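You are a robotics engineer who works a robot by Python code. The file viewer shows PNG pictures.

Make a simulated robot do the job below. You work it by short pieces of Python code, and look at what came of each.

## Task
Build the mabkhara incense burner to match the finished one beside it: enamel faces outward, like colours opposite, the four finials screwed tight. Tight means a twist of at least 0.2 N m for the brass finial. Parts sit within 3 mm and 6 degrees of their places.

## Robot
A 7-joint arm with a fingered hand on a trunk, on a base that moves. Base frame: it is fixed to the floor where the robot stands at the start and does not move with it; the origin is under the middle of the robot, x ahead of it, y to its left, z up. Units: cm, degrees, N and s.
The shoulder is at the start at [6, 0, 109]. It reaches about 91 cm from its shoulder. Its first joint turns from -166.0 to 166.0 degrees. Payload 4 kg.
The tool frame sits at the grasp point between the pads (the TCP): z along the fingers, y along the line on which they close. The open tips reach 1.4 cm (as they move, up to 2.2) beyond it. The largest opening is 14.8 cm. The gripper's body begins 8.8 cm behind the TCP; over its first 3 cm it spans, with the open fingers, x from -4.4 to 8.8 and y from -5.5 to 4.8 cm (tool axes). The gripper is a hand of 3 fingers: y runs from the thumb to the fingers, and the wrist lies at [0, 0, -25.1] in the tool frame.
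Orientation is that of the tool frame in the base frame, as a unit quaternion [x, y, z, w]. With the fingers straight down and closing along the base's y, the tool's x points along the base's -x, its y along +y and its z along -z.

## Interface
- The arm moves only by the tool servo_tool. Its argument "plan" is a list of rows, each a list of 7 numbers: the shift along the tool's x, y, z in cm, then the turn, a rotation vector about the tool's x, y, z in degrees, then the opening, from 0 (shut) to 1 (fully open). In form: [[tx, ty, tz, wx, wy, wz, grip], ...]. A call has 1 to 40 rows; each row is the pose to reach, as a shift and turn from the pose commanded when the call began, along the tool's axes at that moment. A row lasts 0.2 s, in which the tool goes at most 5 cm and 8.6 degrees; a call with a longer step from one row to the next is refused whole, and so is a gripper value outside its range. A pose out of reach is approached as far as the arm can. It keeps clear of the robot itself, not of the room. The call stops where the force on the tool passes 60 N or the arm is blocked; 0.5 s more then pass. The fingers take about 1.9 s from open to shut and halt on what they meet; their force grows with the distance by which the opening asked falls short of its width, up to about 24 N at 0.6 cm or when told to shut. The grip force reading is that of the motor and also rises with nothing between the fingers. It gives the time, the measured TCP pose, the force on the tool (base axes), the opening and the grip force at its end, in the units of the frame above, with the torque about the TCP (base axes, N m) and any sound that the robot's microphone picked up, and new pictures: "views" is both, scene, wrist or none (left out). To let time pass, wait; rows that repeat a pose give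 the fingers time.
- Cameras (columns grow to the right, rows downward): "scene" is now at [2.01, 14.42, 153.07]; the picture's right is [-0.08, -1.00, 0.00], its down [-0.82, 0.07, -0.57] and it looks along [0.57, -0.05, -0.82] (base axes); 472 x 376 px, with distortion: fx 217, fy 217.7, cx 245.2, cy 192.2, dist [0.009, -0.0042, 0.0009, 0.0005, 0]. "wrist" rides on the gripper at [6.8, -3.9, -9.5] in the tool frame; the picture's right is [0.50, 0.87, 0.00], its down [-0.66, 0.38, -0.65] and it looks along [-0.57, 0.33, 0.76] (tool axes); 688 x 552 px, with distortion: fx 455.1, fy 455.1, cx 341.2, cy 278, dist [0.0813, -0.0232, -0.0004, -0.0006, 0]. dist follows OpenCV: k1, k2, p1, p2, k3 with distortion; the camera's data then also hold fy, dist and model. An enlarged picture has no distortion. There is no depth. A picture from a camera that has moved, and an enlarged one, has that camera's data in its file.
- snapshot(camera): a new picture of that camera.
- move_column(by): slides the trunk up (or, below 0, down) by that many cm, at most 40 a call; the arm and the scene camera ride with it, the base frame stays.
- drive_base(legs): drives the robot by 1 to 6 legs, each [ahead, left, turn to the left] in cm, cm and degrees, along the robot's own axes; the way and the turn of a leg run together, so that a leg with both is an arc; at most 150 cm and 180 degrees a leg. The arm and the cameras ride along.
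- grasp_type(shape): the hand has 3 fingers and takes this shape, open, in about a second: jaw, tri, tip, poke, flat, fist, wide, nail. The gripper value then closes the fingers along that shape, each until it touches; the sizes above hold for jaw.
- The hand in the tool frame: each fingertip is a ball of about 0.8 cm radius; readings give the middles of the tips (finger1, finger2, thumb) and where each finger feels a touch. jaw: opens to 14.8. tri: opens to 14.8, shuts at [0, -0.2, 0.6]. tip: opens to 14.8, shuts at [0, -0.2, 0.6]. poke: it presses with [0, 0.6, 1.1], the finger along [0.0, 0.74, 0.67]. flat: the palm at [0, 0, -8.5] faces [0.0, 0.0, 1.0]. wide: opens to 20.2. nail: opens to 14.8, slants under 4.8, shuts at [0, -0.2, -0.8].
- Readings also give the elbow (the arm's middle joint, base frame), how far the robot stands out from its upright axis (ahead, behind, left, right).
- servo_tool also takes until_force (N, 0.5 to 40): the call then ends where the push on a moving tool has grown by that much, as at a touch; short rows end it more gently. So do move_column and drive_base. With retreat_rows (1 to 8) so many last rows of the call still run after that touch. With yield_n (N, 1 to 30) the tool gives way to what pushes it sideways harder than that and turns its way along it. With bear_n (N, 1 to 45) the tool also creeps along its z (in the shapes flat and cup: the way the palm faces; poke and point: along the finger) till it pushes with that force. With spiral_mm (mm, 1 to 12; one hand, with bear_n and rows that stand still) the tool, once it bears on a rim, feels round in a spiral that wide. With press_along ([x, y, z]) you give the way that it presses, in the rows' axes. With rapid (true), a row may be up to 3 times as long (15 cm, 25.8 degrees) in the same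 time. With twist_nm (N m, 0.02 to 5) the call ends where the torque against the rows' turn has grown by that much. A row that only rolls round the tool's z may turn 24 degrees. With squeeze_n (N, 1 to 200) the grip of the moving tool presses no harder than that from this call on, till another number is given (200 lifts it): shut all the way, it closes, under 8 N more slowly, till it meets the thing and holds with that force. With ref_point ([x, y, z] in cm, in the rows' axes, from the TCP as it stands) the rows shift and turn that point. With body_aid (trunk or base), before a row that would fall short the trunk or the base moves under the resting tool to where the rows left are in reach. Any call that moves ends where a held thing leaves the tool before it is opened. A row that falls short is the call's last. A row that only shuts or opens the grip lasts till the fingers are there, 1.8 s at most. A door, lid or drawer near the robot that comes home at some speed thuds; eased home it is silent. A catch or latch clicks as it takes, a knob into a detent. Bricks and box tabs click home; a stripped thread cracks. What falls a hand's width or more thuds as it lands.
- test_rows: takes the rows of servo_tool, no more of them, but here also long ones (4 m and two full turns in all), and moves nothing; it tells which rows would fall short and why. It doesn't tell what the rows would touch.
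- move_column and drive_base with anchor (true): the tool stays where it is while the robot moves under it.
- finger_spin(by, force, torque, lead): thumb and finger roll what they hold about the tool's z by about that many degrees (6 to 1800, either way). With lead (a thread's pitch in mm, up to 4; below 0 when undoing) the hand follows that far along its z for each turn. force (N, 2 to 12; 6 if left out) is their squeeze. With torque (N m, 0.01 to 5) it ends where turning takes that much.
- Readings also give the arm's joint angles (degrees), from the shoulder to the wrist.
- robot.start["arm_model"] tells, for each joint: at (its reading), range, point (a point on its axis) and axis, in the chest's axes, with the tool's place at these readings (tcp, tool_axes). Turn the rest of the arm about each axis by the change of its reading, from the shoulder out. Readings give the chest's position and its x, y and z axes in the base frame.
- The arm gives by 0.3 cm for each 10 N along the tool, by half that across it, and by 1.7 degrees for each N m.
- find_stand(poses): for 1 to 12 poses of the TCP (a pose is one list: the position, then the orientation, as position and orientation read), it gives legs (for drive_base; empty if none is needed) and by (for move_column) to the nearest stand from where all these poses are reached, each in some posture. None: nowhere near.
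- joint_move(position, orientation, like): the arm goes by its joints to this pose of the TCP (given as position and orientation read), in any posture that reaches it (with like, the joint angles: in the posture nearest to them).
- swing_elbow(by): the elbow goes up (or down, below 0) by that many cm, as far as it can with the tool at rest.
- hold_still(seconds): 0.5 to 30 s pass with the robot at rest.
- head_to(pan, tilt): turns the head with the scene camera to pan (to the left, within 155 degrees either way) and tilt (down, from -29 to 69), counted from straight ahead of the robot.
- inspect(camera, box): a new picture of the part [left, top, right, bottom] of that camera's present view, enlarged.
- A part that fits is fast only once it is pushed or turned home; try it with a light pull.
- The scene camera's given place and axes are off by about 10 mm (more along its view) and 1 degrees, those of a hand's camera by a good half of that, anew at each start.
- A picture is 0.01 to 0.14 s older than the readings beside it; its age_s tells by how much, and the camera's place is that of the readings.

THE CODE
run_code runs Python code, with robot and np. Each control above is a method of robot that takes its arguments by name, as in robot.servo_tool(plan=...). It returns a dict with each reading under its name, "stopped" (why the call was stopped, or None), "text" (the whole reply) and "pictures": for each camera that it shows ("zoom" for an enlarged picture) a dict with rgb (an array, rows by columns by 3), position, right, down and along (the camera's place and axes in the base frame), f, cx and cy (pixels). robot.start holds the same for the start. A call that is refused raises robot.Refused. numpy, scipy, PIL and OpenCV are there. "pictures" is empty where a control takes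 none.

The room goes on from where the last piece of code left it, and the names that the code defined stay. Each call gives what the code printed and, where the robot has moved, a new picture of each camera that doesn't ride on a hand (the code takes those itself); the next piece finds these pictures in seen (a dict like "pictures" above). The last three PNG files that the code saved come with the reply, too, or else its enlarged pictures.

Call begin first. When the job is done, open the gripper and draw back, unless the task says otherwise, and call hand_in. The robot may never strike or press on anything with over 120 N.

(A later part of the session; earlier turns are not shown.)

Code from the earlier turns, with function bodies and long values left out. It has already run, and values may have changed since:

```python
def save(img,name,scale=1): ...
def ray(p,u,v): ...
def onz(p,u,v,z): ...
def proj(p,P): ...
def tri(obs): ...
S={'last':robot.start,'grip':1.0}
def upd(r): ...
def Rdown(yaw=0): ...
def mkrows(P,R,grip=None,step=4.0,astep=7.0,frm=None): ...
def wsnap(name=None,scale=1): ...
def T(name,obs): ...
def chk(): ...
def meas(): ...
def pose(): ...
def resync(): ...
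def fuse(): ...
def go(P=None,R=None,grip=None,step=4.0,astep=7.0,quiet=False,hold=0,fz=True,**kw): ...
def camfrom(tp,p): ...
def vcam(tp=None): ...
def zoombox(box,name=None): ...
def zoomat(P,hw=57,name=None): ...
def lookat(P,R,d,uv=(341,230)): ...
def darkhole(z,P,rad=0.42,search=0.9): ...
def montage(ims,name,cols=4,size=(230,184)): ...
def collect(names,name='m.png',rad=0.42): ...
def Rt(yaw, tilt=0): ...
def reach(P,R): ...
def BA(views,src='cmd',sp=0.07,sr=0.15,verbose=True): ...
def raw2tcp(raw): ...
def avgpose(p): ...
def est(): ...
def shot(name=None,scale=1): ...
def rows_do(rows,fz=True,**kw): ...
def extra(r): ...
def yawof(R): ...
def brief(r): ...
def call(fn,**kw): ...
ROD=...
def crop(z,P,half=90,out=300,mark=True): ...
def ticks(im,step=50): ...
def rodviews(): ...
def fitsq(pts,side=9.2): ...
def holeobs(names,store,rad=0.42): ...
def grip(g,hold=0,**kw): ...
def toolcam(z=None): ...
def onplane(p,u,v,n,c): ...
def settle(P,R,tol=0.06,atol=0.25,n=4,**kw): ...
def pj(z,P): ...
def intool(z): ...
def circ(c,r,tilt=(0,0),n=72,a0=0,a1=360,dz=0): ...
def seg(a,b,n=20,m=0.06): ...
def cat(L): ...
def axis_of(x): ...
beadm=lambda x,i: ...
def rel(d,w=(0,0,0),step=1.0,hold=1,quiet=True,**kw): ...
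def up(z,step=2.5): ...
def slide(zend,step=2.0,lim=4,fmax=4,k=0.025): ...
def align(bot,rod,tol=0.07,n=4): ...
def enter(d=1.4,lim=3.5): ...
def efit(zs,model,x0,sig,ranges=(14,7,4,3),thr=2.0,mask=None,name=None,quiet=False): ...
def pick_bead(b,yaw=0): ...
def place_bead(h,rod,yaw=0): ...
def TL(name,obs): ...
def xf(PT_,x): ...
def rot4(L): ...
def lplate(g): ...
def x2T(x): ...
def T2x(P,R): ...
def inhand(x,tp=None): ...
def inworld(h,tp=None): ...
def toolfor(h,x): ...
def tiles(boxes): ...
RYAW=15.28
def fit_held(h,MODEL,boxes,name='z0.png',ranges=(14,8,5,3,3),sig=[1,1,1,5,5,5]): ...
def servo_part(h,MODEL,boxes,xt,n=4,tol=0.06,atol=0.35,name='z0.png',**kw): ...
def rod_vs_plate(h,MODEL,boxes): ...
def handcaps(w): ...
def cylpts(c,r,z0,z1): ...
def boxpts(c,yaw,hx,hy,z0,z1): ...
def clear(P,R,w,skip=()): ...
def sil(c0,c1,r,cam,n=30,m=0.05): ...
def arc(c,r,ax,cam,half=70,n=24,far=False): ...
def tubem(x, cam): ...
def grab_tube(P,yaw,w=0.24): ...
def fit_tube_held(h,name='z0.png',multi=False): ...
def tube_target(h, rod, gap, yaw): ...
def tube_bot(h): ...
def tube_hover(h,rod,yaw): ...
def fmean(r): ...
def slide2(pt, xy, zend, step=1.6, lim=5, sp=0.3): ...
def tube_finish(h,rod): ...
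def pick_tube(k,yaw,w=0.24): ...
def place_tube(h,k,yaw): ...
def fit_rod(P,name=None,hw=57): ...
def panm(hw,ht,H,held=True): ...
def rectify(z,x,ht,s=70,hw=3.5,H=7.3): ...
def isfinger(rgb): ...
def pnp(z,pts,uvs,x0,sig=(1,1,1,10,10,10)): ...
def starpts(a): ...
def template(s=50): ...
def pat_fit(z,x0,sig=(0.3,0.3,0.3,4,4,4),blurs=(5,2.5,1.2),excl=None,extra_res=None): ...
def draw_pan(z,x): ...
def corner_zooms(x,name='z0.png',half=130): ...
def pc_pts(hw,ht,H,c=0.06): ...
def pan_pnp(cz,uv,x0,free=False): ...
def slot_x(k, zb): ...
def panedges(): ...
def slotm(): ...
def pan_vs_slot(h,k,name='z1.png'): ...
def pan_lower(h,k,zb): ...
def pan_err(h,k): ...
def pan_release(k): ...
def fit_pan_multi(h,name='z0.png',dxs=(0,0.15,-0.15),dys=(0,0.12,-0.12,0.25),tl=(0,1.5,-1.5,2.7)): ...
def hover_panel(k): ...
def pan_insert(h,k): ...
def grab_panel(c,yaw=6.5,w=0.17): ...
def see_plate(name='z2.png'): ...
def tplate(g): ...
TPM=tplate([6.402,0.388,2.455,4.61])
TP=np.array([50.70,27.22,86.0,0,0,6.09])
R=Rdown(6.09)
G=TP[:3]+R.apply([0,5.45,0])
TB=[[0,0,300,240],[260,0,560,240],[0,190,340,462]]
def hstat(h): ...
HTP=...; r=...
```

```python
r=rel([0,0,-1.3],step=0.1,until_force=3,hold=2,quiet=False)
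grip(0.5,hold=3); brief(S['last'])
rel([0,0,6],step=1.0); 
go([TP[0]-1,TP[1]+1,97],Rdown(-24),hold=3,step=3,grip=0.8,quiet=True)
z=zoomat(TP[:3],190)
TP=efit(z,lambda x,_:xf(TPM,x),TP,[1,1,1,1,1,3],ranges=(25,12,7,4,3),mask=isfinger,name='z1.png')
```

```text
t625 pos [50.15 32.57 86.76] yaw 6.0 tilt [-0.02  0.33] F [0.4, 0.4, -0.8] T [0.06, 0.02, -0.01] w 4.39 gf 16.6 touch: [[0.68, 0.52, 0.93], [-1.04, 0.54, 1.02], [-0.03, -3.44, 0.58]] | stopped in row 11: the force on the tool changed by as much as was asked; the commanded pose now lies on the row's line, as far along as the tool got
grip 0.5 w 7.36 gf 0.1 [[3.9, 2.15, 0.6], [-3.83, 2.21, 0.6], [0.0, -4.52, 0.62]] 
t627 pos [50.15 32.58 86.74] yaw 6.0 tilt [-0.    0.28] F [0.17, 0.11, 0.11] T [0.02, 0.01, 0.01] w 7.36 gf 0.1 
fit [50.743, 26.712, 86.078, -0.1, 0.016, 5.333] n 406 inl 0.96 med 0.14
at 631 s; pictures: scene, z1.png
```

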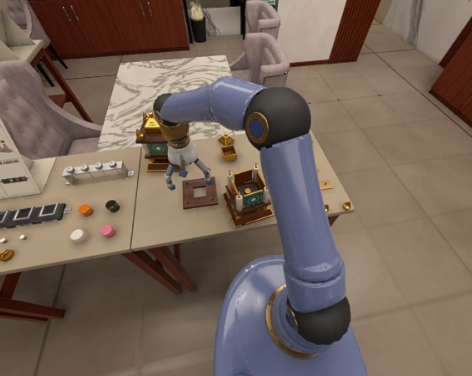

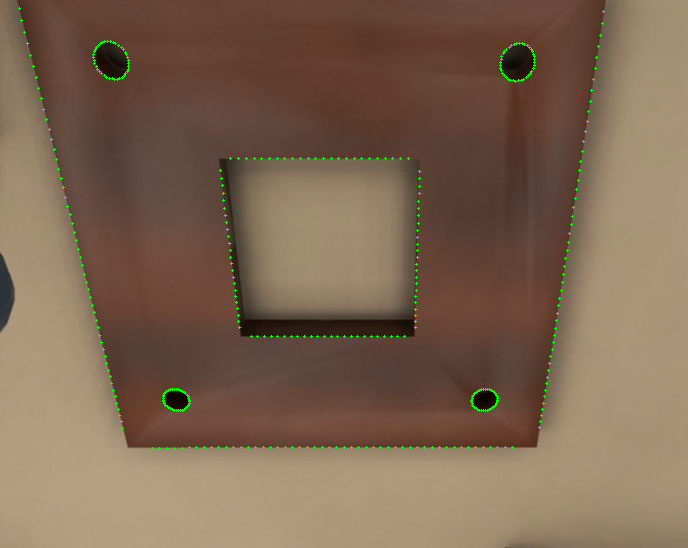

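```python
TP=np.array([50.76,26.68,86.0,0,0,5.33])
R=Rdown(5.33-45); G=TP[:3]+R.apply([0,5.6,0])
go([G[0]-1,G[1]-1,95],R,grip=0.48,quiet=True,hold=2); go([G[0],G[1],89],R,quiet=True,step=2); settle([G[0],G[1],88.2],R,tol=0.1,atol=0.3,n=3)
r=go([G[0],G[1],86.1],R,step=0.15,until_force=5,hold=2)
_=shot('w0.png')
if abs(pose()[0][2]-86.45)<0.3:
    grip(0,hold=8,squeeze_n=12); brief(S['last'])
    HTP=inhand(TP)
    HTP,x=fit_held(HTP,TPM,TB,ranges=(25,14,8,4,3),name=None); print(hstat(HTP))
    rel([0,0,1.2],step=0.25,hold=4,quiet=False); print(S['last']['fingertips'])
    HTP,x=fit_held(HTP,TPM,TB,ranges=(25,14,8,4,3)); print(hstat(HTP)); _=shot('w1.png')
```

```text
settle 2 err [-0.02 -0.02 -0.17] [ 0.03 -0.11 -0.27]
t638 pos [54.44 31.01 86.56] yaw -39.9 tilt [-0.22  0.13] F [-0.81, -0.79, 5.04] T [0.01, -0.08, -0.04] w 7.12 gf 0.0 touch: [[3.76, 2.4, 1.59], [-3.79, 2.18, 1.57], -] | stopped in row 15: the force on the tool changed by as much as was asked; the commanded pose now lies on the row's line, as far along as the tool got
grip 0 w 4.54 gf 12.2 [[2.6, 1.59, 0.63], [-2.68, 1.61, 0.61], [0.03, -2.95, 0.54]] touch: [[2.18, 1.18, 0.63], [-2.43, 1.22, 0.78], [0.11, -2.63, 0.57]]
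t641 pos [54.46 30.99 86.51] yaw -39.9 tilt [-0.27  0.04] F [0.98, -0.19, 2.64] T [-0.03, -0.06, -0.02] w 4.54 gf 12.2 touch: [[2.18, 1.18, 0.63], [-2.43, 1.22, 0.78], [0.11, -2.63, 0.57]]
fit [50.779, 26.657, 86.131, 0.057, 0.326, 4.465] n 148 inl 0.85 med 0.21
[-0.04 -5.68 -0.39 -0.02  0.05 44.39]
t643 pos [54.52 30.96 87.45] yaw -39.9 tilt [-0.39  0.24] F [0.02, -0.02, -1.12] T [0.06, -0.08, 0.0] w 4.54 gf 12.0 touch: [[2.29, 1.05, 0.59], [-2.17, 1.18, 0.56], [0.08, -2.63, 0.61]]
[[2.62, 1.44, 0.62], [-2.61, 1.47, 0.51], [0.03, -2.95, 0.54]]
fit [50.846, 26.551, 86.952, 0.814, -0.602, 5.436] n 148 inl 0.84 med 0.22
[ 0.01 -5.74 -0.5   1.08 -0.39 45.32]
at 643 s; pictures: scene, w0.png, z0.png, w1.png
```

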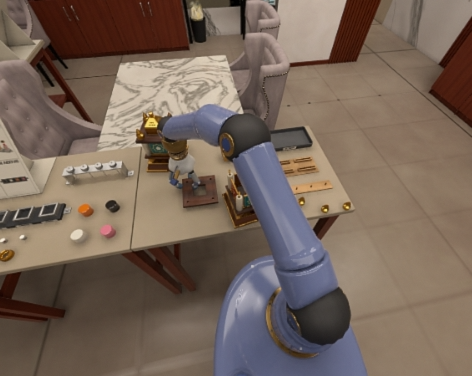

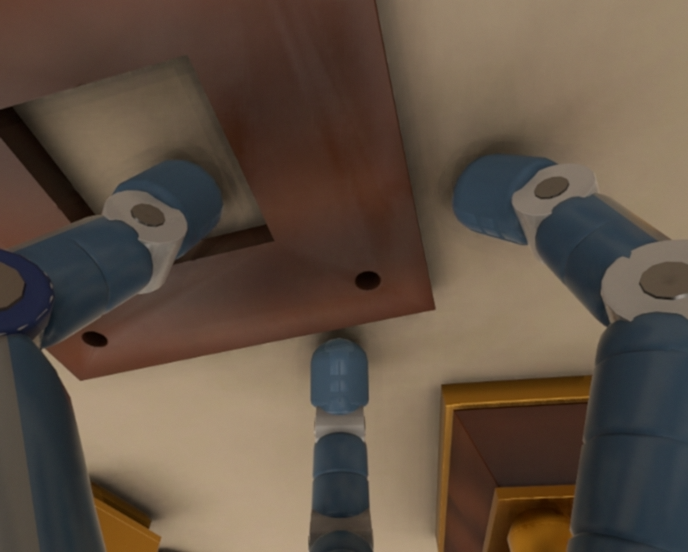

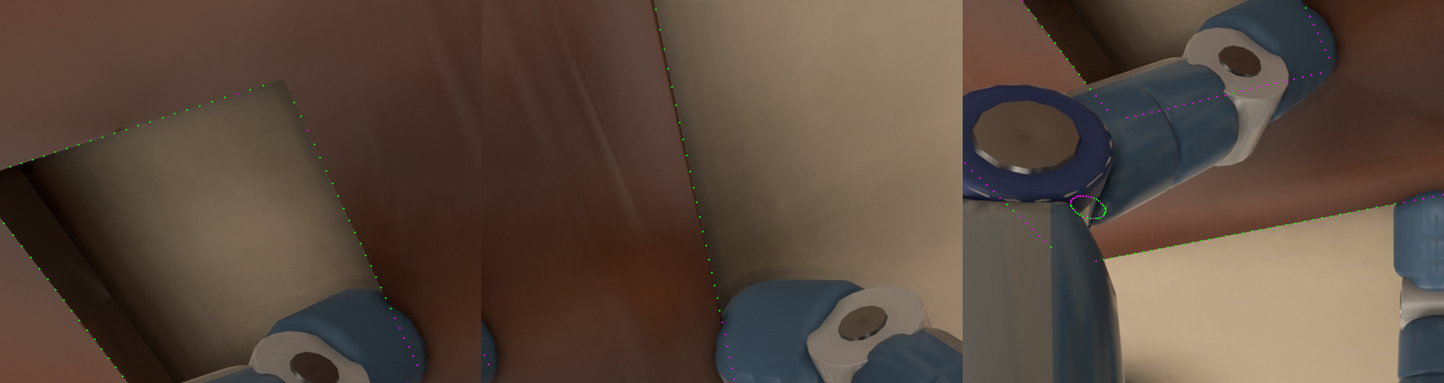

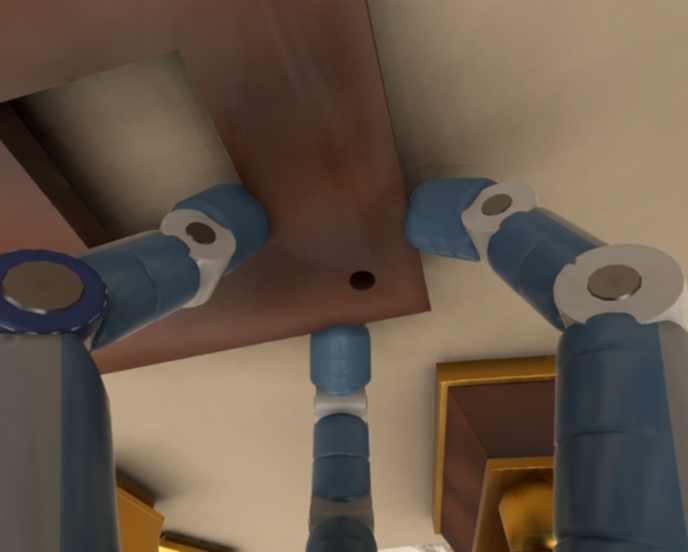

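```python
TB=[[0,0,300,240],[280,0,530,200],[250,210,470,386],[80,270,300,446]]
TPM=cat(rot4([circ([4.61,4.61,0],0.388,n=60),seg([6.402,-6.402,0],[6.402,6.402,0],110,0.01),seg([2.455,-2.455,0],[2.455,2.455,0],40)]))
def fit_held(h,MODEL,boxes,name='z0.png',ranges=(14,8,5,3,3),sig=[1,1,1,5,5,5]):
    zs=tiles(boxes)
    x=efit(zs,lambda x,_:xf(MODEL,x),inworld(h),sig,ranges=ranges,mask=isfinger)
    if name:
        if len(boxes)==4: montage(S['ims'],name,2,(480,384))
        else: save(np.hstack(S['ims']),name,0.7 if len(boxes)>2 else 1)
    return inhand(x),x
HTP,x=fit_held(HTP,TPM,TB,name=None); print(hstat(HTP))
for d in ([-3,2,0.5],[3,-2,0],[-3,2,0],[0,0,1.5]):
    rel(d,step=1.5); HTP,x=fit_held(HTP,TPM,TB,name=None); print(hstat(HTP))
HTP,x=fit_held(HTP,TPM,TB); print(S['last']['fingertips'],extra(S['last']))
```

```text
fit [50.845, 26.551, 86.954, 0.813, -0.617, 5.457] n 339 inl 0.92 med 0.19
[ 0.01 -5.74 -0.5   1.09 -0.4  45.34]
fit [48.68, 27.742, 87.75, 2.944, 0.03, 6.324] n 59 inl 0.47 med 1.34
[-0.21 -5.9  -0.17  2.42  1.55 46.25]
fit [51.723, 25.774, 86.437, 1.016, -10.758, 3.821] n 35 inl 0.60 med 0.88
[-0.23 -5.72 -1.38  7.86 -8.03 43.75]
fit [48.544, 27.944, 86.577, 3.93, -13.649, 5.406] n 63 inl 0.67 med 0.35
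[-0.53 -5.93 -1.3  11.9  -8.23 45.33]
fit [48.147, 27.834, 88.577, 5.078, -13.109, 8.434] n 85 inl 0.45 med 1.30
[-0.85 -6.24 -0.81 12.49 -7.13 48.39]
fit [48.089, 27.871, 88.746, 3.858, -10.784, 8.244] n 78 inl 0.69 med 0.49
[[0.46, 0.28, 0.68], [-0.66, 0.3, 0.63], [-0.06, -0.71, 0.66]]
at 648 s; pictures: scene, z0.png
```

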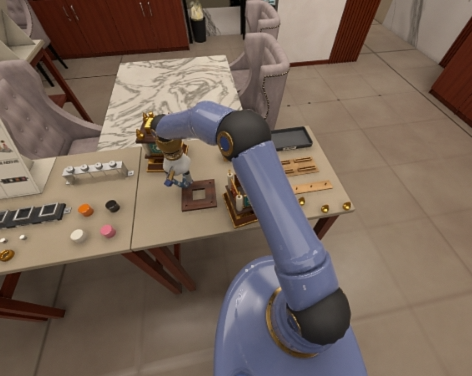

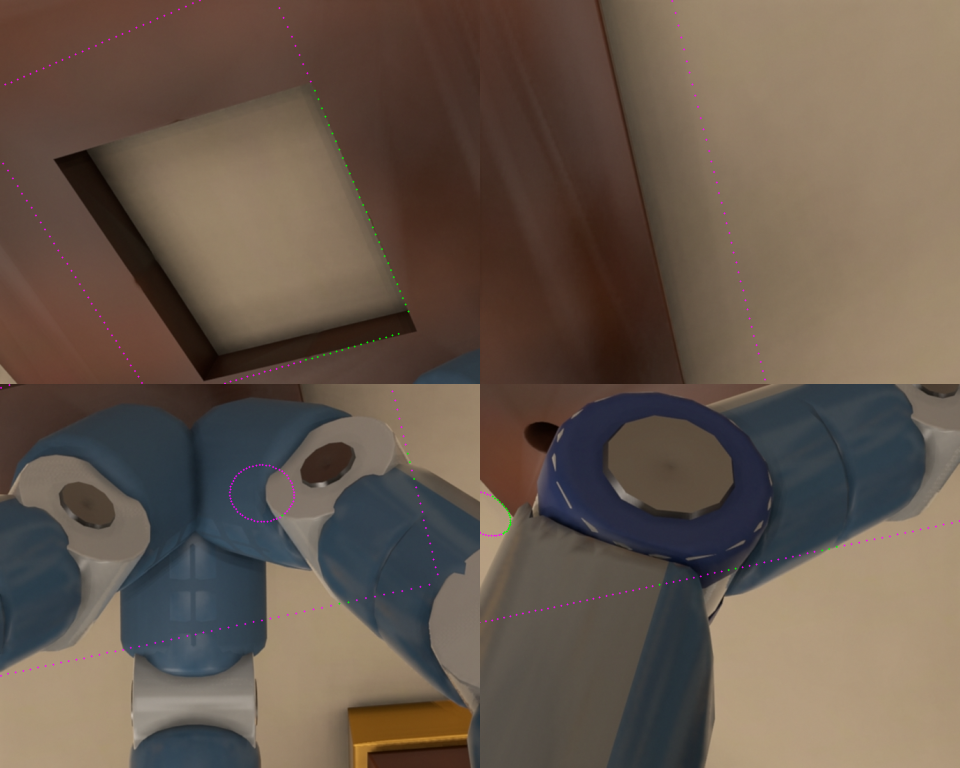

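```python
rel([0,0,6],step=1.5)
go([TP[0]-1,TP[1]+1,97],Rdown(-24),hold=3,step=3,grip=0.8,quiet=True)
z=zoomat(TP[:3],190); best=None
for dx in (0,-.6,.6):
  for dy in (0,-.6,.6):
    x=efit(z,lambda x,_:xf(TPM,x),TP+[dx,dy,0,0,0,0],[1,1,0,0,0,3],ranges=(30,15,7,4,3),mask=isfinger,quiet=True)
    n=np.all(S['ims'][0]==[0,255,0],axis=-1).sum()*S['inl']
    if best is None or n>best[0]: best=(n,x,S['ims'][0])
TP=best[1]; print(TP,best[0]); save(best[2],'z1.png',0.7)
call('grasp_type',shape='nail'); ims=[]
for g in [0.5,0.4,0.33,0.25,0.15,0.05]:
    grip(g,hold=2); ims.append(zoombox([60,120,620,560-8])['rgb'])
montage(ims,'m.png',3,(430,342))
```

```text
[49.76 27.03 86.    0.    0.    4.32] 2835.5942684766214
t651 pos [49.74 27.57 97.07] yaw -24.2 tilt [ 0.17 -0.17] F [-0.2, -0.2, 0.3] T [0.0, 0.0, 0.04] w 14.74 gf 0.0 
grip 0.5 w 7.23 gf 0.0 [[3.79, 2.21, 0.59], [-3.86, 2.21, 0.69], [0.01, -4.54, 0.66]] 
grip 0.4 w 5.92 gf 0.1 [[2.91, 1.65, -0.2], [-2.93, 1.73, -0.04], [0.0, -3.6, -0.11]] 
grip 0.33 w 4.95 gf 0.2 [[2.74, 1.62, -0.73], [-2.83, 1.6, -0.68], [0.01, -3.17, -0.71]] 
grip 0.25 w 3.83 gf 0.0 [[2.3, 1.33, -0.83], [-2.28, 1.32, -0.81], [-0.02, -2.52, -0.86]] 
grip 0.15 w 2.13 gf 0.1 [[1.72, 1.01, -0.83], [-1.59, 0.96, -0.76], [0.01, -1.9, -0.86]] 
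grip 0.05 w 0.76 gf 0.0 [[1.0, 0.47, -0.94], [-0.86, 0.52, -0.9], [-0.03, -1.07, -0.86]]
at 660 s; pictures: scene, z1.png, m.png
```

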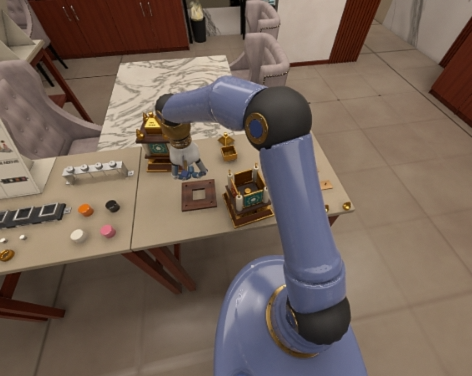

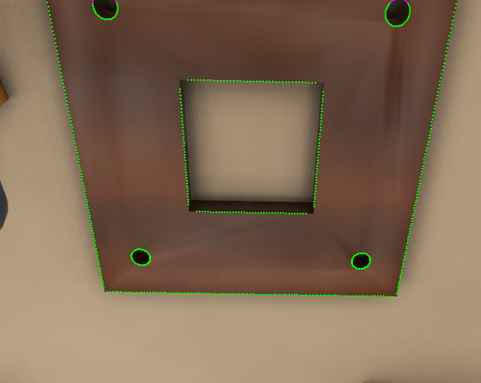

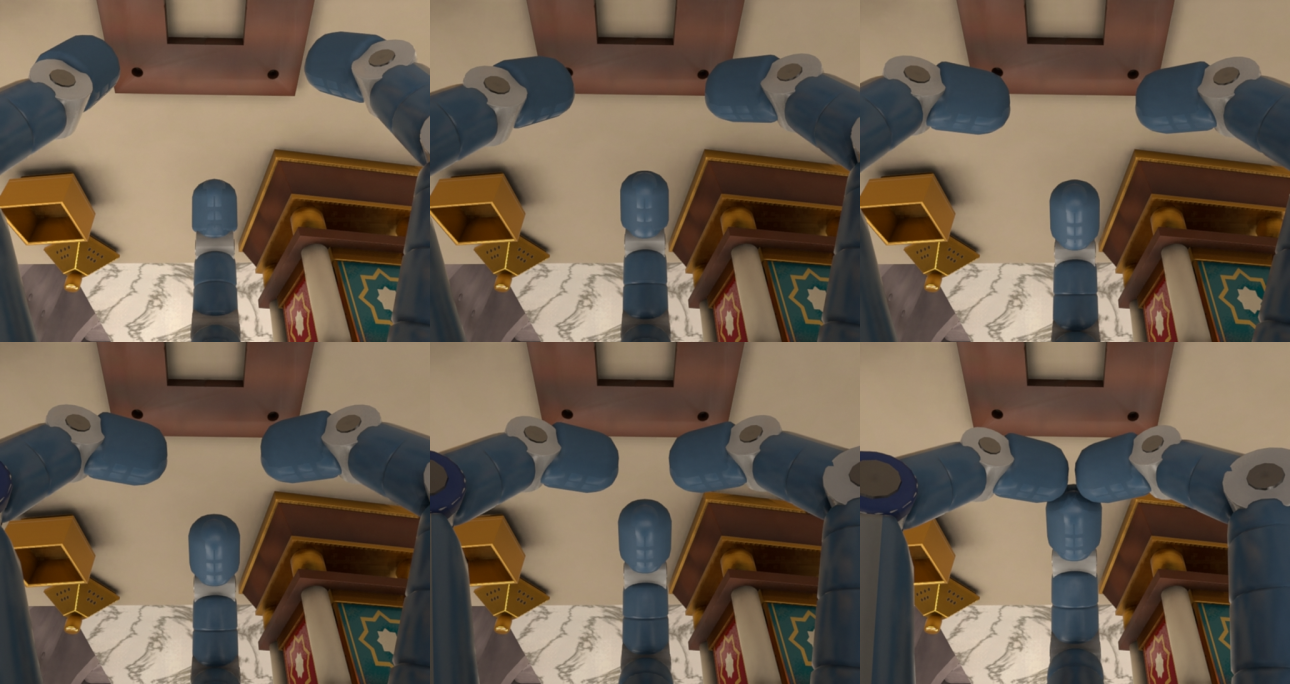

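```python
grip(0.5); grip(0.40,hold=2)
R=Rdown(TP[5]-45); G=TP[:3]+R.apply([0,5.6,0])
go([G[0]-1,G[1]-1,94],R,quiet=True,hold=2); go([G[0],G[1],89],R,quiet=True,step=2); settle([G[0],G[1],87.5],R,tol=0.08,atol=0.3,n=3)
h,x=fit_held(inhand(TP),TPM,TB,name=None,sig=[1,1,0,0,0,5]); print(h[0])
d=pose()[1].apply([h[0][0],h[0][1]+5.6,0]); rel([d[0],d[1],0])
h,x=fit_held(inhand(TP),TPM,TB,name=None,sig=[1,1,0,0,0,5]); print(h[0])
r=rel([0,0,-2.4],step=0.15,until_force=3,hold=2,quiet=False); print(r['fingertips'])
_=shot('w0.png')
```

```text
grip 0.5 w 7.32 gf 0.1 [[3.89, 2.29, 0.61], [-3.9, 2.29, 0.6], [0.03, -4.46, 0.52]] 
grip 0.4 w 5.78 gf 0.1 [[3.18, 1.79, -0.24], [-3.2, 1.9, -0.22], [0.01, -3.74, -0.2]] 
settle 2 err [-0.04  0.07 -0.08] [ 0.32 -0.04 -0.05]
fit [49.796, 27.102, 86.0, 0.0, 0.0, 4.292] n 333 inl 0.74 med 0.46
[-0.07 -5.56  1.39]
fit [49.792, 27.102, 86.0, 0.0, 0.0, 4.284] n 335 inl 0.73 med 0.46
[-0.07 -5.56  1.4 ]
t671 pos [53.25 31.34 85.73] yaw -40.8 tilt [-0.06  0.1 ] F [-0.2, -0.9, 2.6] T [-0.09, 0.05, 0.01] w 5.84 gf 0.0 touch: [-, -, [-0.14, -3.62, 0.79]] | stopped in row 14: the force on the tool changed by as much as was asked; the commanded pose now lies on the row's line, as far along as the tool got
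[[3.18, 1.9, -0.21], [-3.2, 1.9, -0.22], [0.05, -3.67, -0.2]]
at 671 s; pictures: scene, w0.png
```

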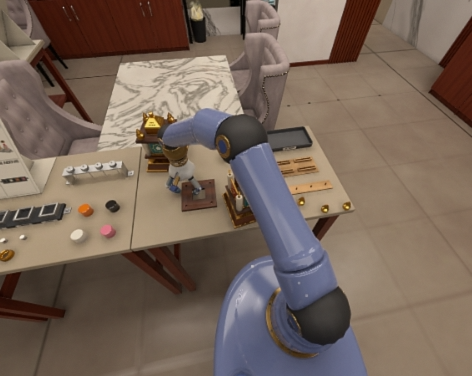

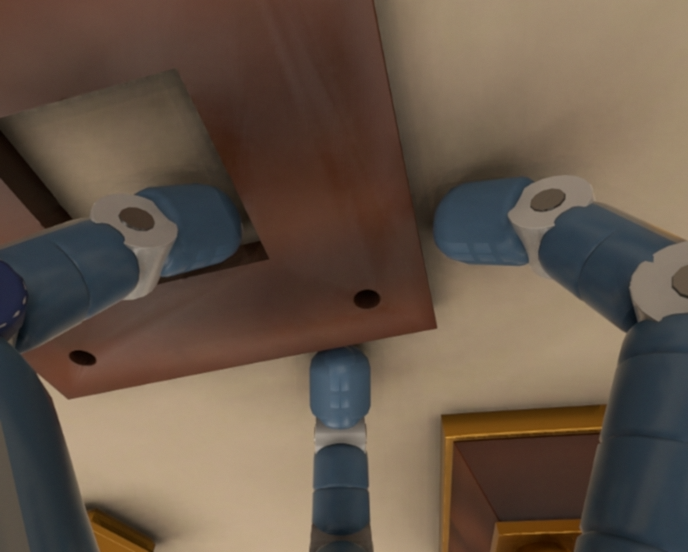

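```python
grip(0.345,hold=2)
r=rel([0,0,-1.0],step=0.1,until_force=4,hold=2,quiet=False); print(r['fingertips'])
_=shot('w0.png')
r=rows_do([[0,0,0,0,0,0,0]]*8,squeeze_n=10,bear_n=4); brief(r); print(r['fingertips'])
HTP,x=fit_held(inhand(TP),TPM,TB,ranges=(25,14,8,4,3),name=None); print(hstat(HTP))
_=shot('w1.png')
```

```text
grip 0.345 w 4.47 gf 1.6 [[2.61, 1.48, -0.63], [-2.58, 1.52, -0.67], [-0.01, -3.21, -0.6]] touch: [[2.19, 1.13, -0.19], [-2.21, 1.12, -0.26], [-0.17, -2.85, -0.1]]
t674 pos [53.4  31.35 85.61] yaw -40.7 tilt [-0.07  0.25] F [-0.2, -0.7, -0.3] T [-0.05, -0.03, 0.01] w 5.09 gf 0.1 stopped in row 3: the held thing left the tool; the commanded pose is now the measured one
[[2.94, 1.68, -0.58], [-2.87, 1.73, -0.62], [-0.08, -3.36, -0.59]]
t676 pos [53.5  31.33 85.6 ] yaw -40.8 tilt [0.12 0.35] F [0.78, 1.27, 3.97] T [0.04, -0.01, -0.05] w 4.65 gf 10.4 touch: [[2.42, 0.95, -0.1], [-2.44, 0.78, -0.07], [-0.02, -2.78, 0.04]]
[[2.43, 1.52, -0.82], [-2.59, 1.53, -0.82], [0.07, -3.18, -0.69]]
fit [49.661, 26.963, 86.075, -0.065, 0.28, 3.713] n 333 inl 0.91 med 0.11
[-0.05 -5.81  0.51 -0.57  0.03 44.52]
at 676 s; pictures: scene, w0.png, w1.png
```

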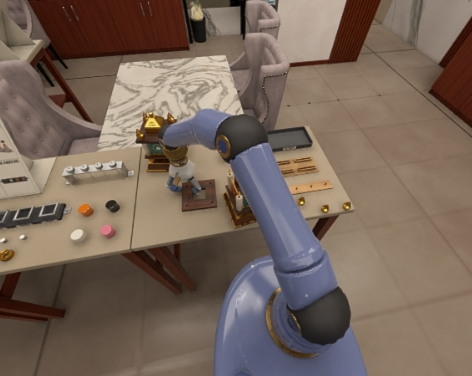

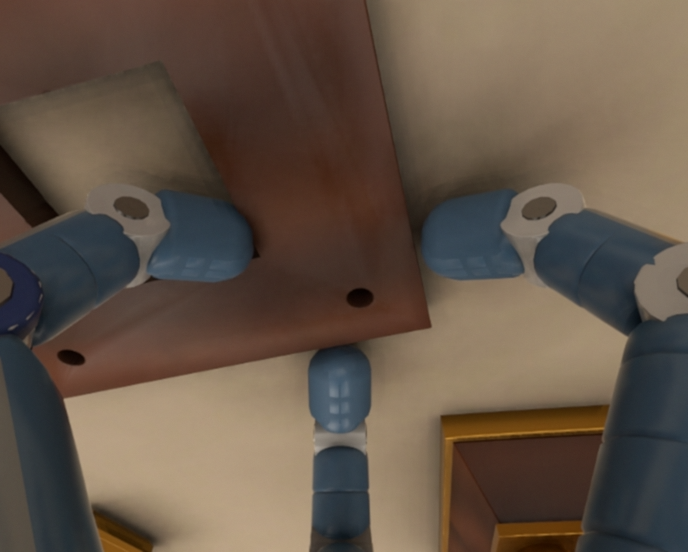

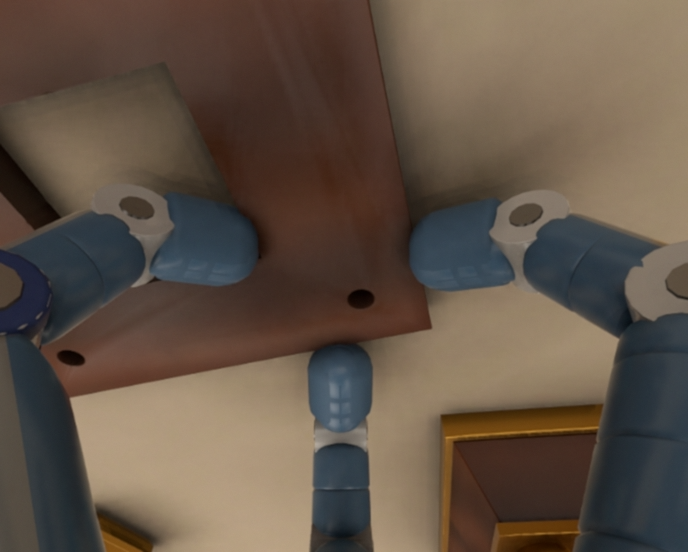

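```python
grip(0.352,hold=3); brief(S['last'])
for i in range(2):
    r=rel([0,0,-0.7],step=0.08,until_force=4,hold=2,quiet=False); print(r['fingertips'])
    if r['stopped'] and 'force' in r['stopped']: break
r=rows_do([[0,0,0,0,0,0,0]]*8,squeeze_n=10,bear_n=4); brief(r); print(r['fingertips'])
HTP,x=fit_held(inhand(TP),TPM,TB,ranges=(25,14,8,4,3),name=None); print(hstat(HTP))
_=shot('w1.png')
```

```text
grip 0.352 w 5.12 gf 0.0 [[2.93, 1.61, -0.57], [-2.87, 1.74, -0.61], [0.01, -3.34, -0.6]] 
t678 pos [53.45 31.37 85.6 ] yaw -40.8 tilt [-0.06  0.25] F [0.05, 0.06, 0.64] T [-0.01, -0.01, -0.03] w 5.12 gf 0.0 
t680 pos [53.37 31.31 85.26] yaw -40.8 tilt [-0.07  0.29] F [-0.1, -0.1, 1.4] T [0.02, -0.01, 0.01] w 5.15 gf 0.0 touch: [[2.59, 1.6, 0.36], -, [-0.19, -3.06, 0.19]] | stopped in row 7: the force on the tool changed by as much as was asked; the commanded pose now lies on the row's line, as far along as the tool got
[[2.93, 1.61, -0.57], [-2.87, 1.74, -0.61], [0.05, -3.43, -0.62]]
t683 pos [53.44 31.25 85.06] yaw -40.9 tilt [-0.1   0.09] F [0.04, -0.14, 3.78] T [-0.09, 0.1, -0.05] w 4.64 gf 9.3 touch: [[2.2, 1.09, -0.79], [-2.16, 1.02, -0.79], [-0.16, -2.68, -0.22]]
[[2.6, 1.5, -0.89], [-2.58, 1.44, -0.81], [-0.02, -3.16, -0.72]]
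fit [49.635, 26.915, 86.109, -0.015, 0.236, 4.014] n 322 inl 0.95 med 0.14
[-0.04 -5.77  1.05 -0.17  0.03 44.87]
at 683 s; pictures: scene, w1.png
```

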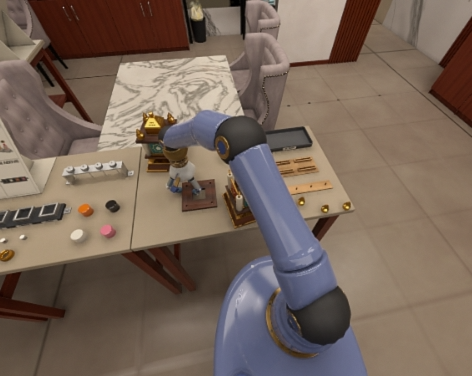

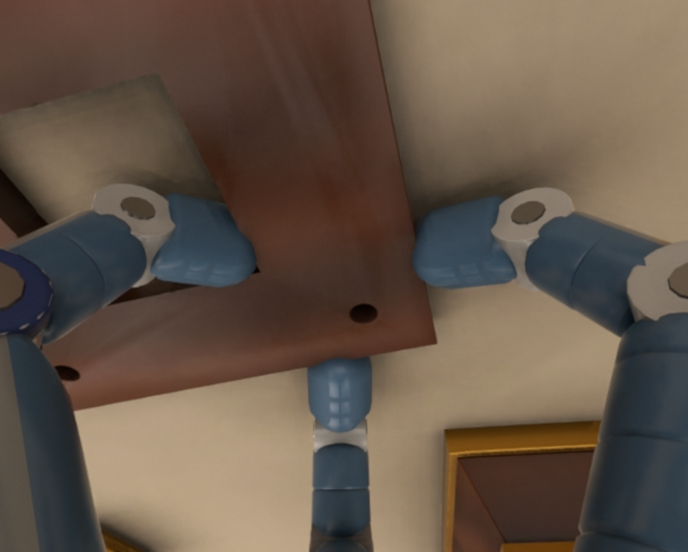

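```python
def held_ok(): return S['last']['grip_width']>4.0 and not (S['last']['stopped'] and 'left' in S['last']['stopped'])
for d,st in (([0,0,1.0],0.25),([-2,1.5,0],0.5),([2,-1.5,0],0.8),([-3,2,0],1.5),([3,-2,0],1.5),([0,0,0.5],0.5)):
    r=rel(d,step=st,hold=3)
    if not held_ok(): brief(r); break
    HTP,x=fit_held(HTP,TPM,TB,name=None); print(hstat(HTP),r['grip_width'],r['grip_force'],extra(r),fmean(r))
HTP,x=fit_held(HTP,TPM,TB); print(S['last']['fingertips'])
```

```text
fit [49.683, 26.918, 86.573, 2.153, -0.721, 4.312] n 261 inl 0.83 med 0.09
[ 0.05 -5.8   0.78  1.82  0.73 45.04] 4.67 9.9 touch: [[2.28, 0.89, -0.68], [-2.31, 1.0, -0.6], [-0.1, -2.75, -0.31]] [ 0.09  0.05 -1.25]
fit [47.613, 28.391, 86.7, 1.978, -1.425, 3.779] n 307 inl 0.92 med 0.17
[-0.06 -5.89  0.8   2.14  0.08 44.58] 4.62 10.0 touch: [[2.31, 0.92, -0.66], [-2.32, 0.87, -0.7], [-0.06, -2.8, -0.33]] [-0.06 -0.33 -1.14]
fit [49.612, 26.914, 86.698, 1.656, -1.225, 3.863] n 308 inl 0.94 med 0.17
[-0.06 -5.87  0.84  1.72  0.01 44.59] 4.62 9.9 touch: [[2.28, 1.09, -0.65], [-2.31, 0.88, -0.7], [0.0, -2.81, -0.26]] [ 0.3   0.05 -0.75]
fit [46.58, 28.971, 86.678, 1.675, -1.207, 3.802] n 311 inl 0.94 med 0.16
[-0.06 -5.87  0.84  1.77  0.03 44.61] 4.62 10.0 touch: [[2.33, 0.97, -0.69], [-2.3, 0.92, -0.65], [0.0, -2.84, -0.32]] [ 0.19  0.2  -1.34]
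fit [49.772, 26.917, 86.726, 1.522, -0.865, 4.541] n 325 inl 0.92 med 0.14
[-0.02 -5.84  0.87  1.43  0.13 45.27] 4.62 10.2 touch: [[2.23, 1.0, -0.73], [-2.2, 1.0, -0.75], [0.15, -2.88, -0.25]] [ 0.08 -0.42 -1.05]
fit [49.684, 26.885, 87.205, 1.545, -0.779, 4.359] n 323 inl 0.93 med 0.13
[-0.03 -5.85  0.87  1.39  0.29 45.09] 4.62 10.1 touch: [[2.25, 1.05, -0.57], [-2.3, 1.01, -0.71], [-0.04, -2.81, -0.32]] [-0.09 -0.05 -1.02]
fit [49.684, 26.885, 87.205, 1.544, -0.779, 4.36] n 320 inl 0.93 med 0.13
[[2.7, 1.38, -0.75], [-2.6, 1.34, -0.83], [0.06, -3.24, -0.7]]
at 692 s; pictures: scene, z0.png
```

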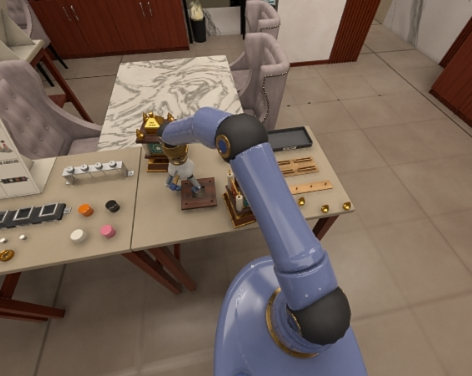

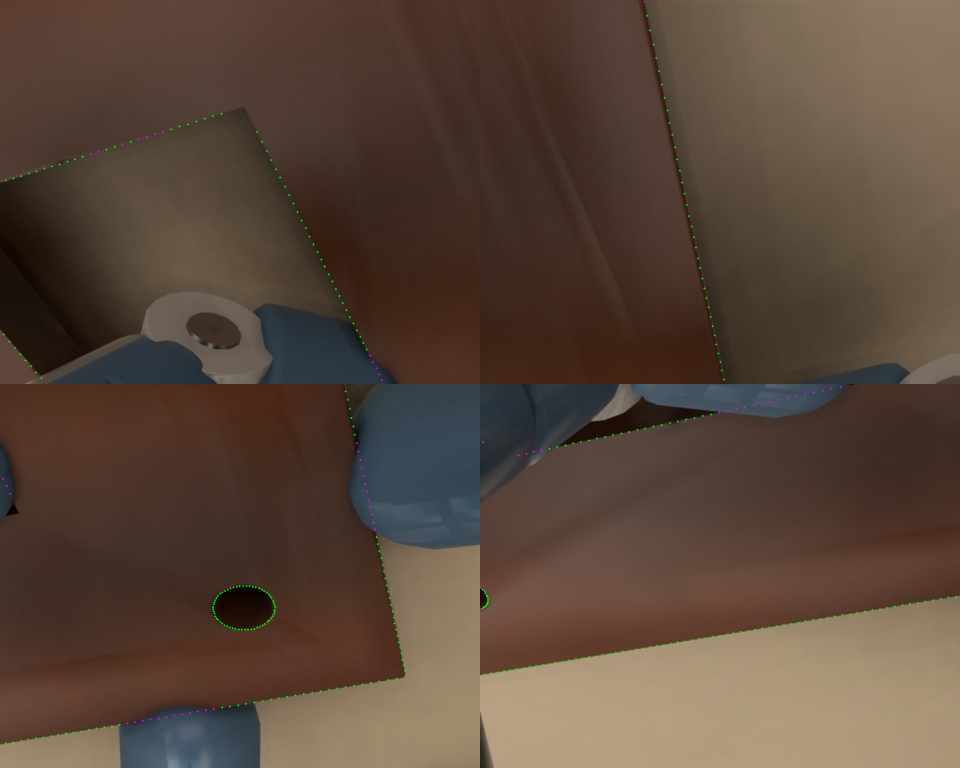

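```python
for d,st in (([-2,0,4],0.8),([0,0,8],1.0),([0,0,8],1.0)):
    r=rel(d,step=st,hold=2)
    if not held_ok(): brief(r); raise SystemExit
    HTP,x=fit_held(HTP,TPM,TB,name=None); print(hstat(HTP),r['grip_width'])
RC=np.mean(list(ROD.values()),0)+[0.03,0.03,0]
P,R=toolfor(HTP,[RC[0],RC[1],108.5,0,0,RYAW]); print(P,yawof(R))
r=go(P,R,step=1.0,astep=2,hold=3)
HTP,x=fit_held(HTP,TPM,TB); print(hstat(HTP))
for k in ('BL','BR'): fit_rod(ROD[k])
_=shot('w1.png')
```

```text
fit [47.489, 26.872, 91.322, 1.593, -0.772, 4.264] n 326 inl 0.90 med 0.17
[-0.04 -5.84  0.88  1.39  0.33 45.09] 4.62
fit [47.673, 26.863, 99.386, 0.589, -1.06, 3.991] n 321 inl 0.94 med 0.29
[-0.05 -5.83  0.88  0.88 -0.5  44.75] 4.57
fit [47.601, 26.919, 107.213, 0.685, -1.143, 3.992] n 321 inl 0.94 med 0.27
[-0.05 -5.83  0.87  0.95 -0.53 44.75] 4.57
[ 46.66  14.09 107.53] -29.469468392246895
t702 pos [ 46.76  14.08 107.55] yaw -29.6 tilt [-1.13 -0.79] F [0.11, -0.17, -1.22] T [0.05, 0.01, 0.02] w 4.53 gf 10.0 touch: [[2.35, 1.07, -0.71], [-2.28, 0.97, -0.72], [0.02, -2.78, -0.21]]
fit [43.853, 9.034, 108.517, 0.535, 0.236, 15.356] n 323 inl 0.90 med 0.28
[-0.05 -5.84  0.84  1.6  -0.12 44.94]
rod [46.95 14.63] d [-0.02 -0.06] q 0.07
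rod [49.32  6.01] d [-0.07  0.22] q 0.23
at 702 s; pictures: scene, z0.png, w1.png
```

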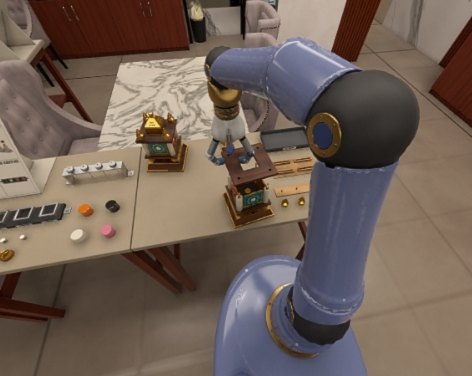

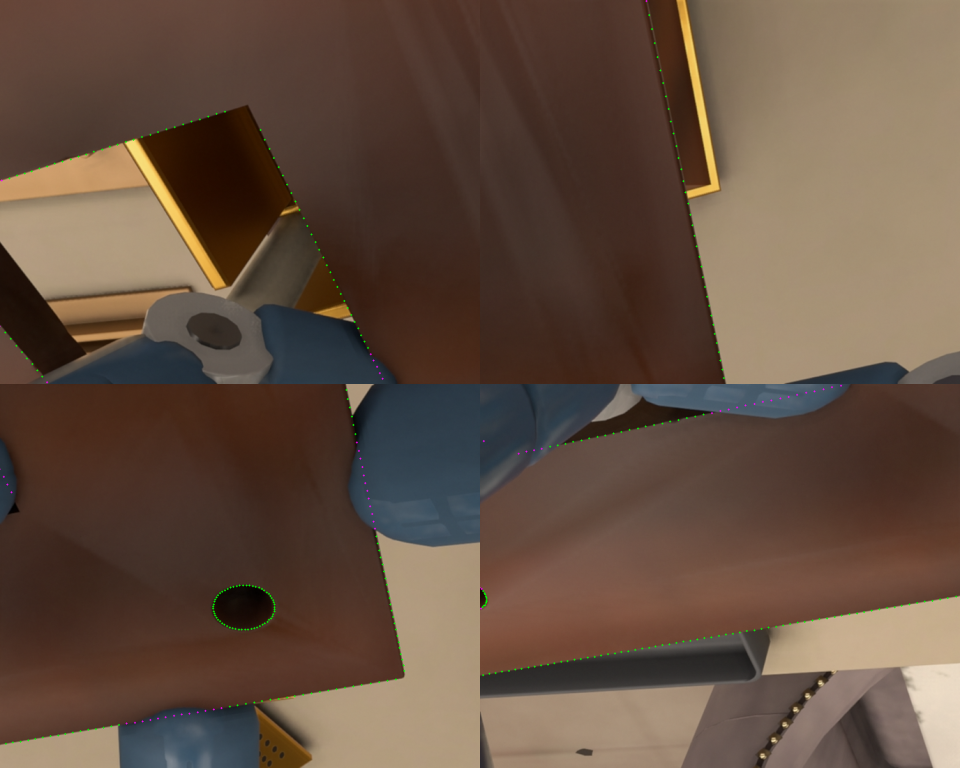

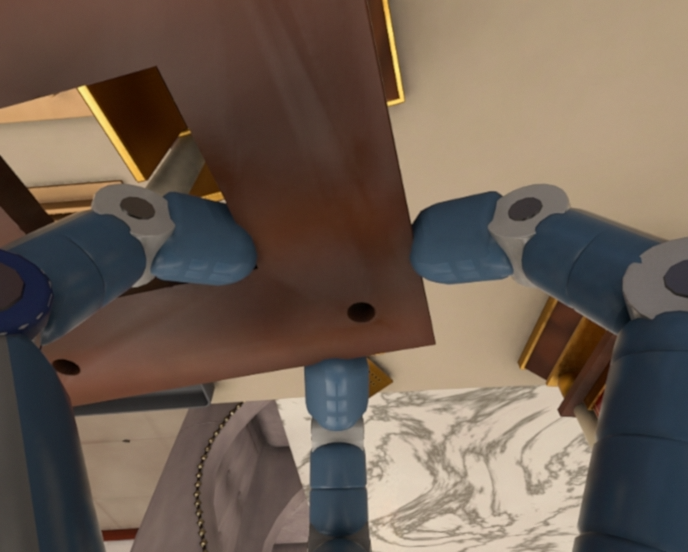

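```python
RC=np.mean(list(ROD.values()),0)+[0.0,0.02,0]
xt=np.array([RC[0],RC[1],103.5,0,0,RYAW])
for i in range(5):
    P,R=toolfor(HTP,xt); r=go(P,R,quiet=True,hold=2,step=0.8,until_force=2.5)
    if r['stopped']: brief(r); break
    HTP,x=fit_held(HTP,TPM,TB,name=None,ranges=(10,6,4,3)); e=x-xt; print('  err',e)
    if np.hypot(*e[:2])<0.06 and np.abs(e[3:]).max()<0.35: break
if not r['stopped']:
    r=rel([0,0,-1.0],step=0.08,until_force=2,hold=3,quiet=False)
    HTP,x=fit_held(HTP,TPM,TB,ranges=(14,8,4,3)); print(x-xt,hstat(HTP))
```

```text
fit [43.765, 9.101, 103.294, 0.265, -0.218, 15.247] n 323 inl 0.90 med 0.27
  err [ 0.03  0.06 -0.21  0.27 -0.22 -0.03]
fit [43.722, 9.185, 103.633, -0.06, 0.262, 15.227] n 322 inl 0.88 med 0.28
  err [-0.01  0.14  0.13 -0.06  0.26 -0.05]
fit [43.695, 9.084, 103.503, -0.055, -0.175, 15.28] n 323 inl 0.89 med 0.32
  err [-0.04  0.04  0.   -0.05 -0.17  0.  ]
t710 pos [ 46.68  13.95 101.61] yaw -29.7 tilt [-0.63 -1.51] F [0.46, 0.74, -1.06] T [0.05, 0.0, -0.01] w 4.53 gf 9.7 touch: [[2.26, 0.96, -0.74], [-2.27, 0.99, -0.65], [-0.01, -2.72, -0.29]]
fit [43.771, 8.93, 102.601, 0.059, -0.108, 15.272] n 321 inl 0.90 med 0.25
[ 0.04 -0.11 -0.9   0.06 -0.11 -0.01] [-0.04 -5.83  0.82  1.73  0.13 44.95]
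at 710 s; pictures: scene, z0.png
```

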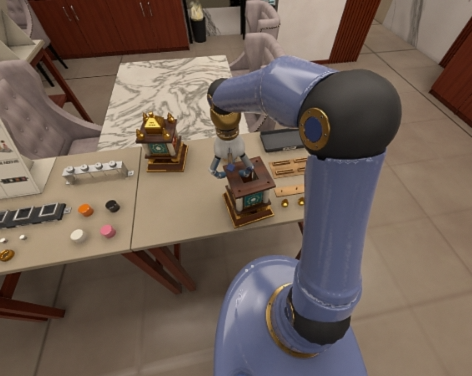

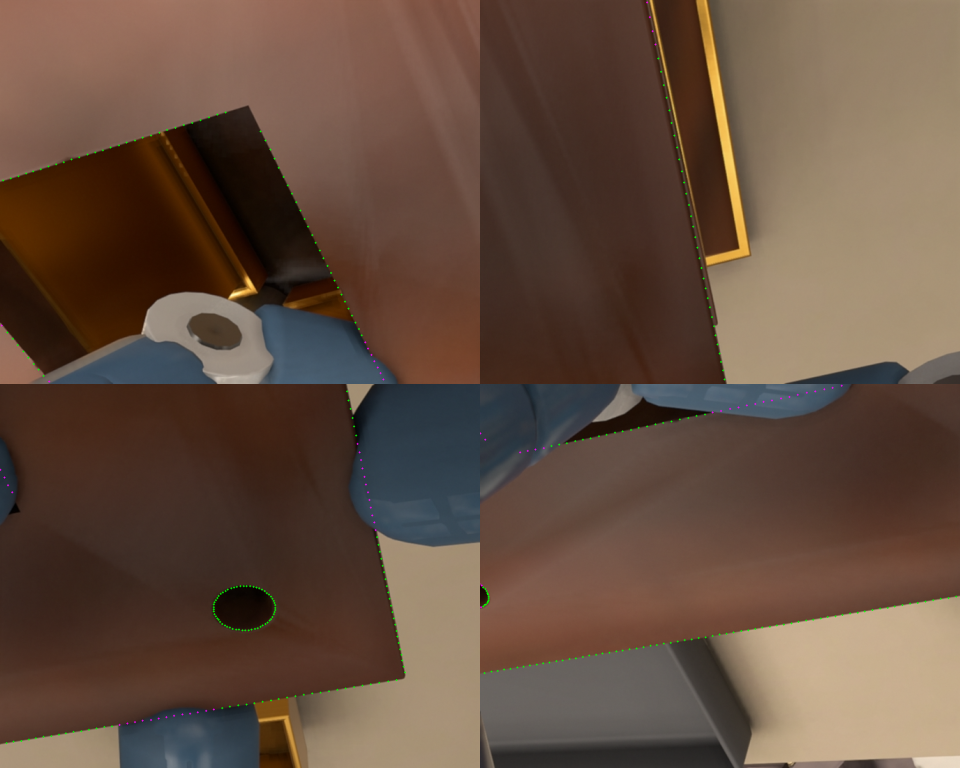

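```python
rel([0.0,0.05,0])
for i in range(5):
    r=rel([0,0,-0.6],step=0.08,until_force=2.5,hold=3,quiet=False)
    HTP,x=fit_held(HTP,TPM,TB,ranges=(14,8,4,3),name=None); print(x-xt)
    if r['stopped'] or np.hypot(*x[3:5])>1.5: break
_=shot('w1.png')
```

```text
t713 pos [ 46.69  13.98 100.98] yaw -29.7 tilt [-0.64 -1.54] F [-0.01, -0.09, -0.78] T [0.06, -0.03, -0.05] w 4.6 gf 9.9 touch: [[2.31, 1.01, -0.73], [-2.2, 1.01, -0.67], [0.06, -2.82, -0.31]]
fit [43.757, 8.964, 101.964, 0.558, -0.041, 14.955] n 315 inl 0.82 med 0.35
[ 0.02 -0.08 -1.54  0.56 -0.04 -0.32]
t715 pos [ 46.6   14.03 100.4 ] yaw -29.7 tilt [-0.67 -1.53] F [0.33, -0.43, -1.01] T [0.06, 0.02, -0.02] w 4.58 gf 10.2 touch: [[2.29, 0.96, -0.74], [-2.32, 1.03, -0.54], [-0.05, -2.84, -0.24]]
fit [43.677, 9.008, 101.365, 0.066, -0.525, 15.154] n 320 inl 0.88 med 0.19
[-0.06 -0.03 -2.13  0.07 -0.53 -0.13]
t717 pos [46.69 14.02 99.75] yaw -29.7 tilt [-0.68 -1.52] F [0.08, 0.43, -0.46] T [0.03, -0.08, 0.02] w 4.55 gf 9.9 touch: [[2.28, 1.06, -0.73], [-2.25, 1.05, -0.67], [0.03, -2.75, -0.27]]
fit [43.784, 9.003, 100.728, 0.025, -0.095, 15.425] n 321 inl 0.86 med 0.26
[ 0.05 -0.04 -2.77  0.03 -0.1   0.15]
t719 pos [46.71 14.04 99.71] yaw -29.7 tilt [-0.69 -1.52] F [-0.5, -0.7, -1.3] T [0.06, -0.02, 0.03] w 4.55 gf 10.2 touch: [[2.25, 0.93, -0.76], [-2.25, 1.07, -0.69], [-0.05, -2.69, -0.25]] | stopped in row 3: the force on the tool changed by as much as was asked; the commanded pose now lies on the row's line, as far along as the tool got
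fit [43.814, 9.027, 100.708, -0.116, 0.076, 15.49] n 319 inl 0.89 med 0.24
[ 0.08 -0.01 -2.79 -0.12  0.08  0.21]
at 719 s; pictures: scene, w1.png
```

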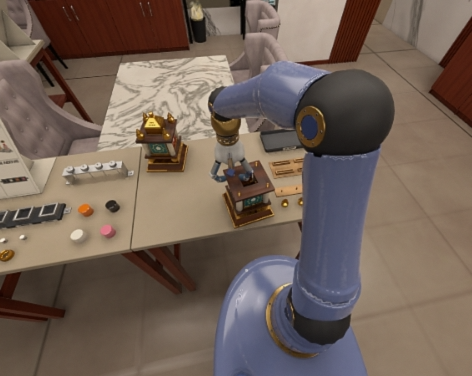

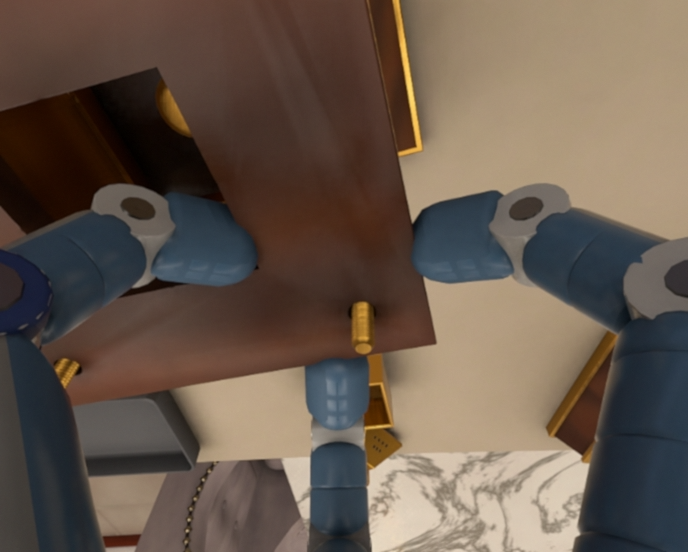

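```python
grip(0.39,hold=3); brief(S['last'])
r=rel([0,0,3],step=0.4,until_force=3,quiet=False)
if not r['stopped']:
    up(110); call('grasp_type',shape='tip'); S['grip']=0.8
    R=Rt(-14.7,10); go(lookat([RC[0],RC[1],100.6],R,24,uv=(341,215)),R,hold=3)
    z=zoomat([RC[0],RC[1],100.6],190)
    XT=efit(z,lambda x,_:xf(TPM,x),[RC[0],RC[1],100.6,0,0,RYAW],[1,1,1,3,3,3],ranges=(10,6,4,3),mask=isfinger,name='z1.png')
    for k in ROD: fit_rod(ROD[k])
```

```text
grip 0.39 w 5.82 gf 0.0 [[3.16, 1.8, -0.22], [-3.22, 1.9, -0.16], [-0.08, -3.66, -0.35]] 
t720 pos [46.7  14.12 99.61] yaw -29.7 tilt [-0.68 -1.71] F [-0.05, -0.13, 0.16] T [0.03, 0.02, -0.01] w 5.82 gf 0.0 
t722 pos [ 46.59  13.85 102.67] yaw -29.7 tilt [-0.69 -1.73] F [-0.2, 0.6, 0.3] T [-0.01, 0.01, 0.02] w 5.82 gf 0.1 
t724 pos [ 46.7   13.89 110.03] yaw -29.7 tilt [-0.7 -1.7] F [0.5, -0.4, 1.0] T [0.02, 0.01, -0.01] w 14.02 gf 0.1 
t726 pos [ 41.35   8.11 111.55] yaw -13.9 tilt [-9.68 -2.39] F [-0.32, -0.4, -0.06] T [0.01, 0.02, 0.03] w 11.45 gf 0.1 
fit [43.742, 8.968, 100.643, -0.052, 0.138, 15.417] n 815 inl 0.88 med 0.12
rod [40.46  3.36] d [-0.04 -0.  ] q 0.91
rod [49.35  5.79] d [-0.04 -0.  ] q 0.99
rod [46.92 14.68] d [-0.05 -0.01] q 1.00
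rod [38.03 12.25] d [-0.04 -0.  ] q 1.00
at 726 s; pictures: scene, z1.png
```

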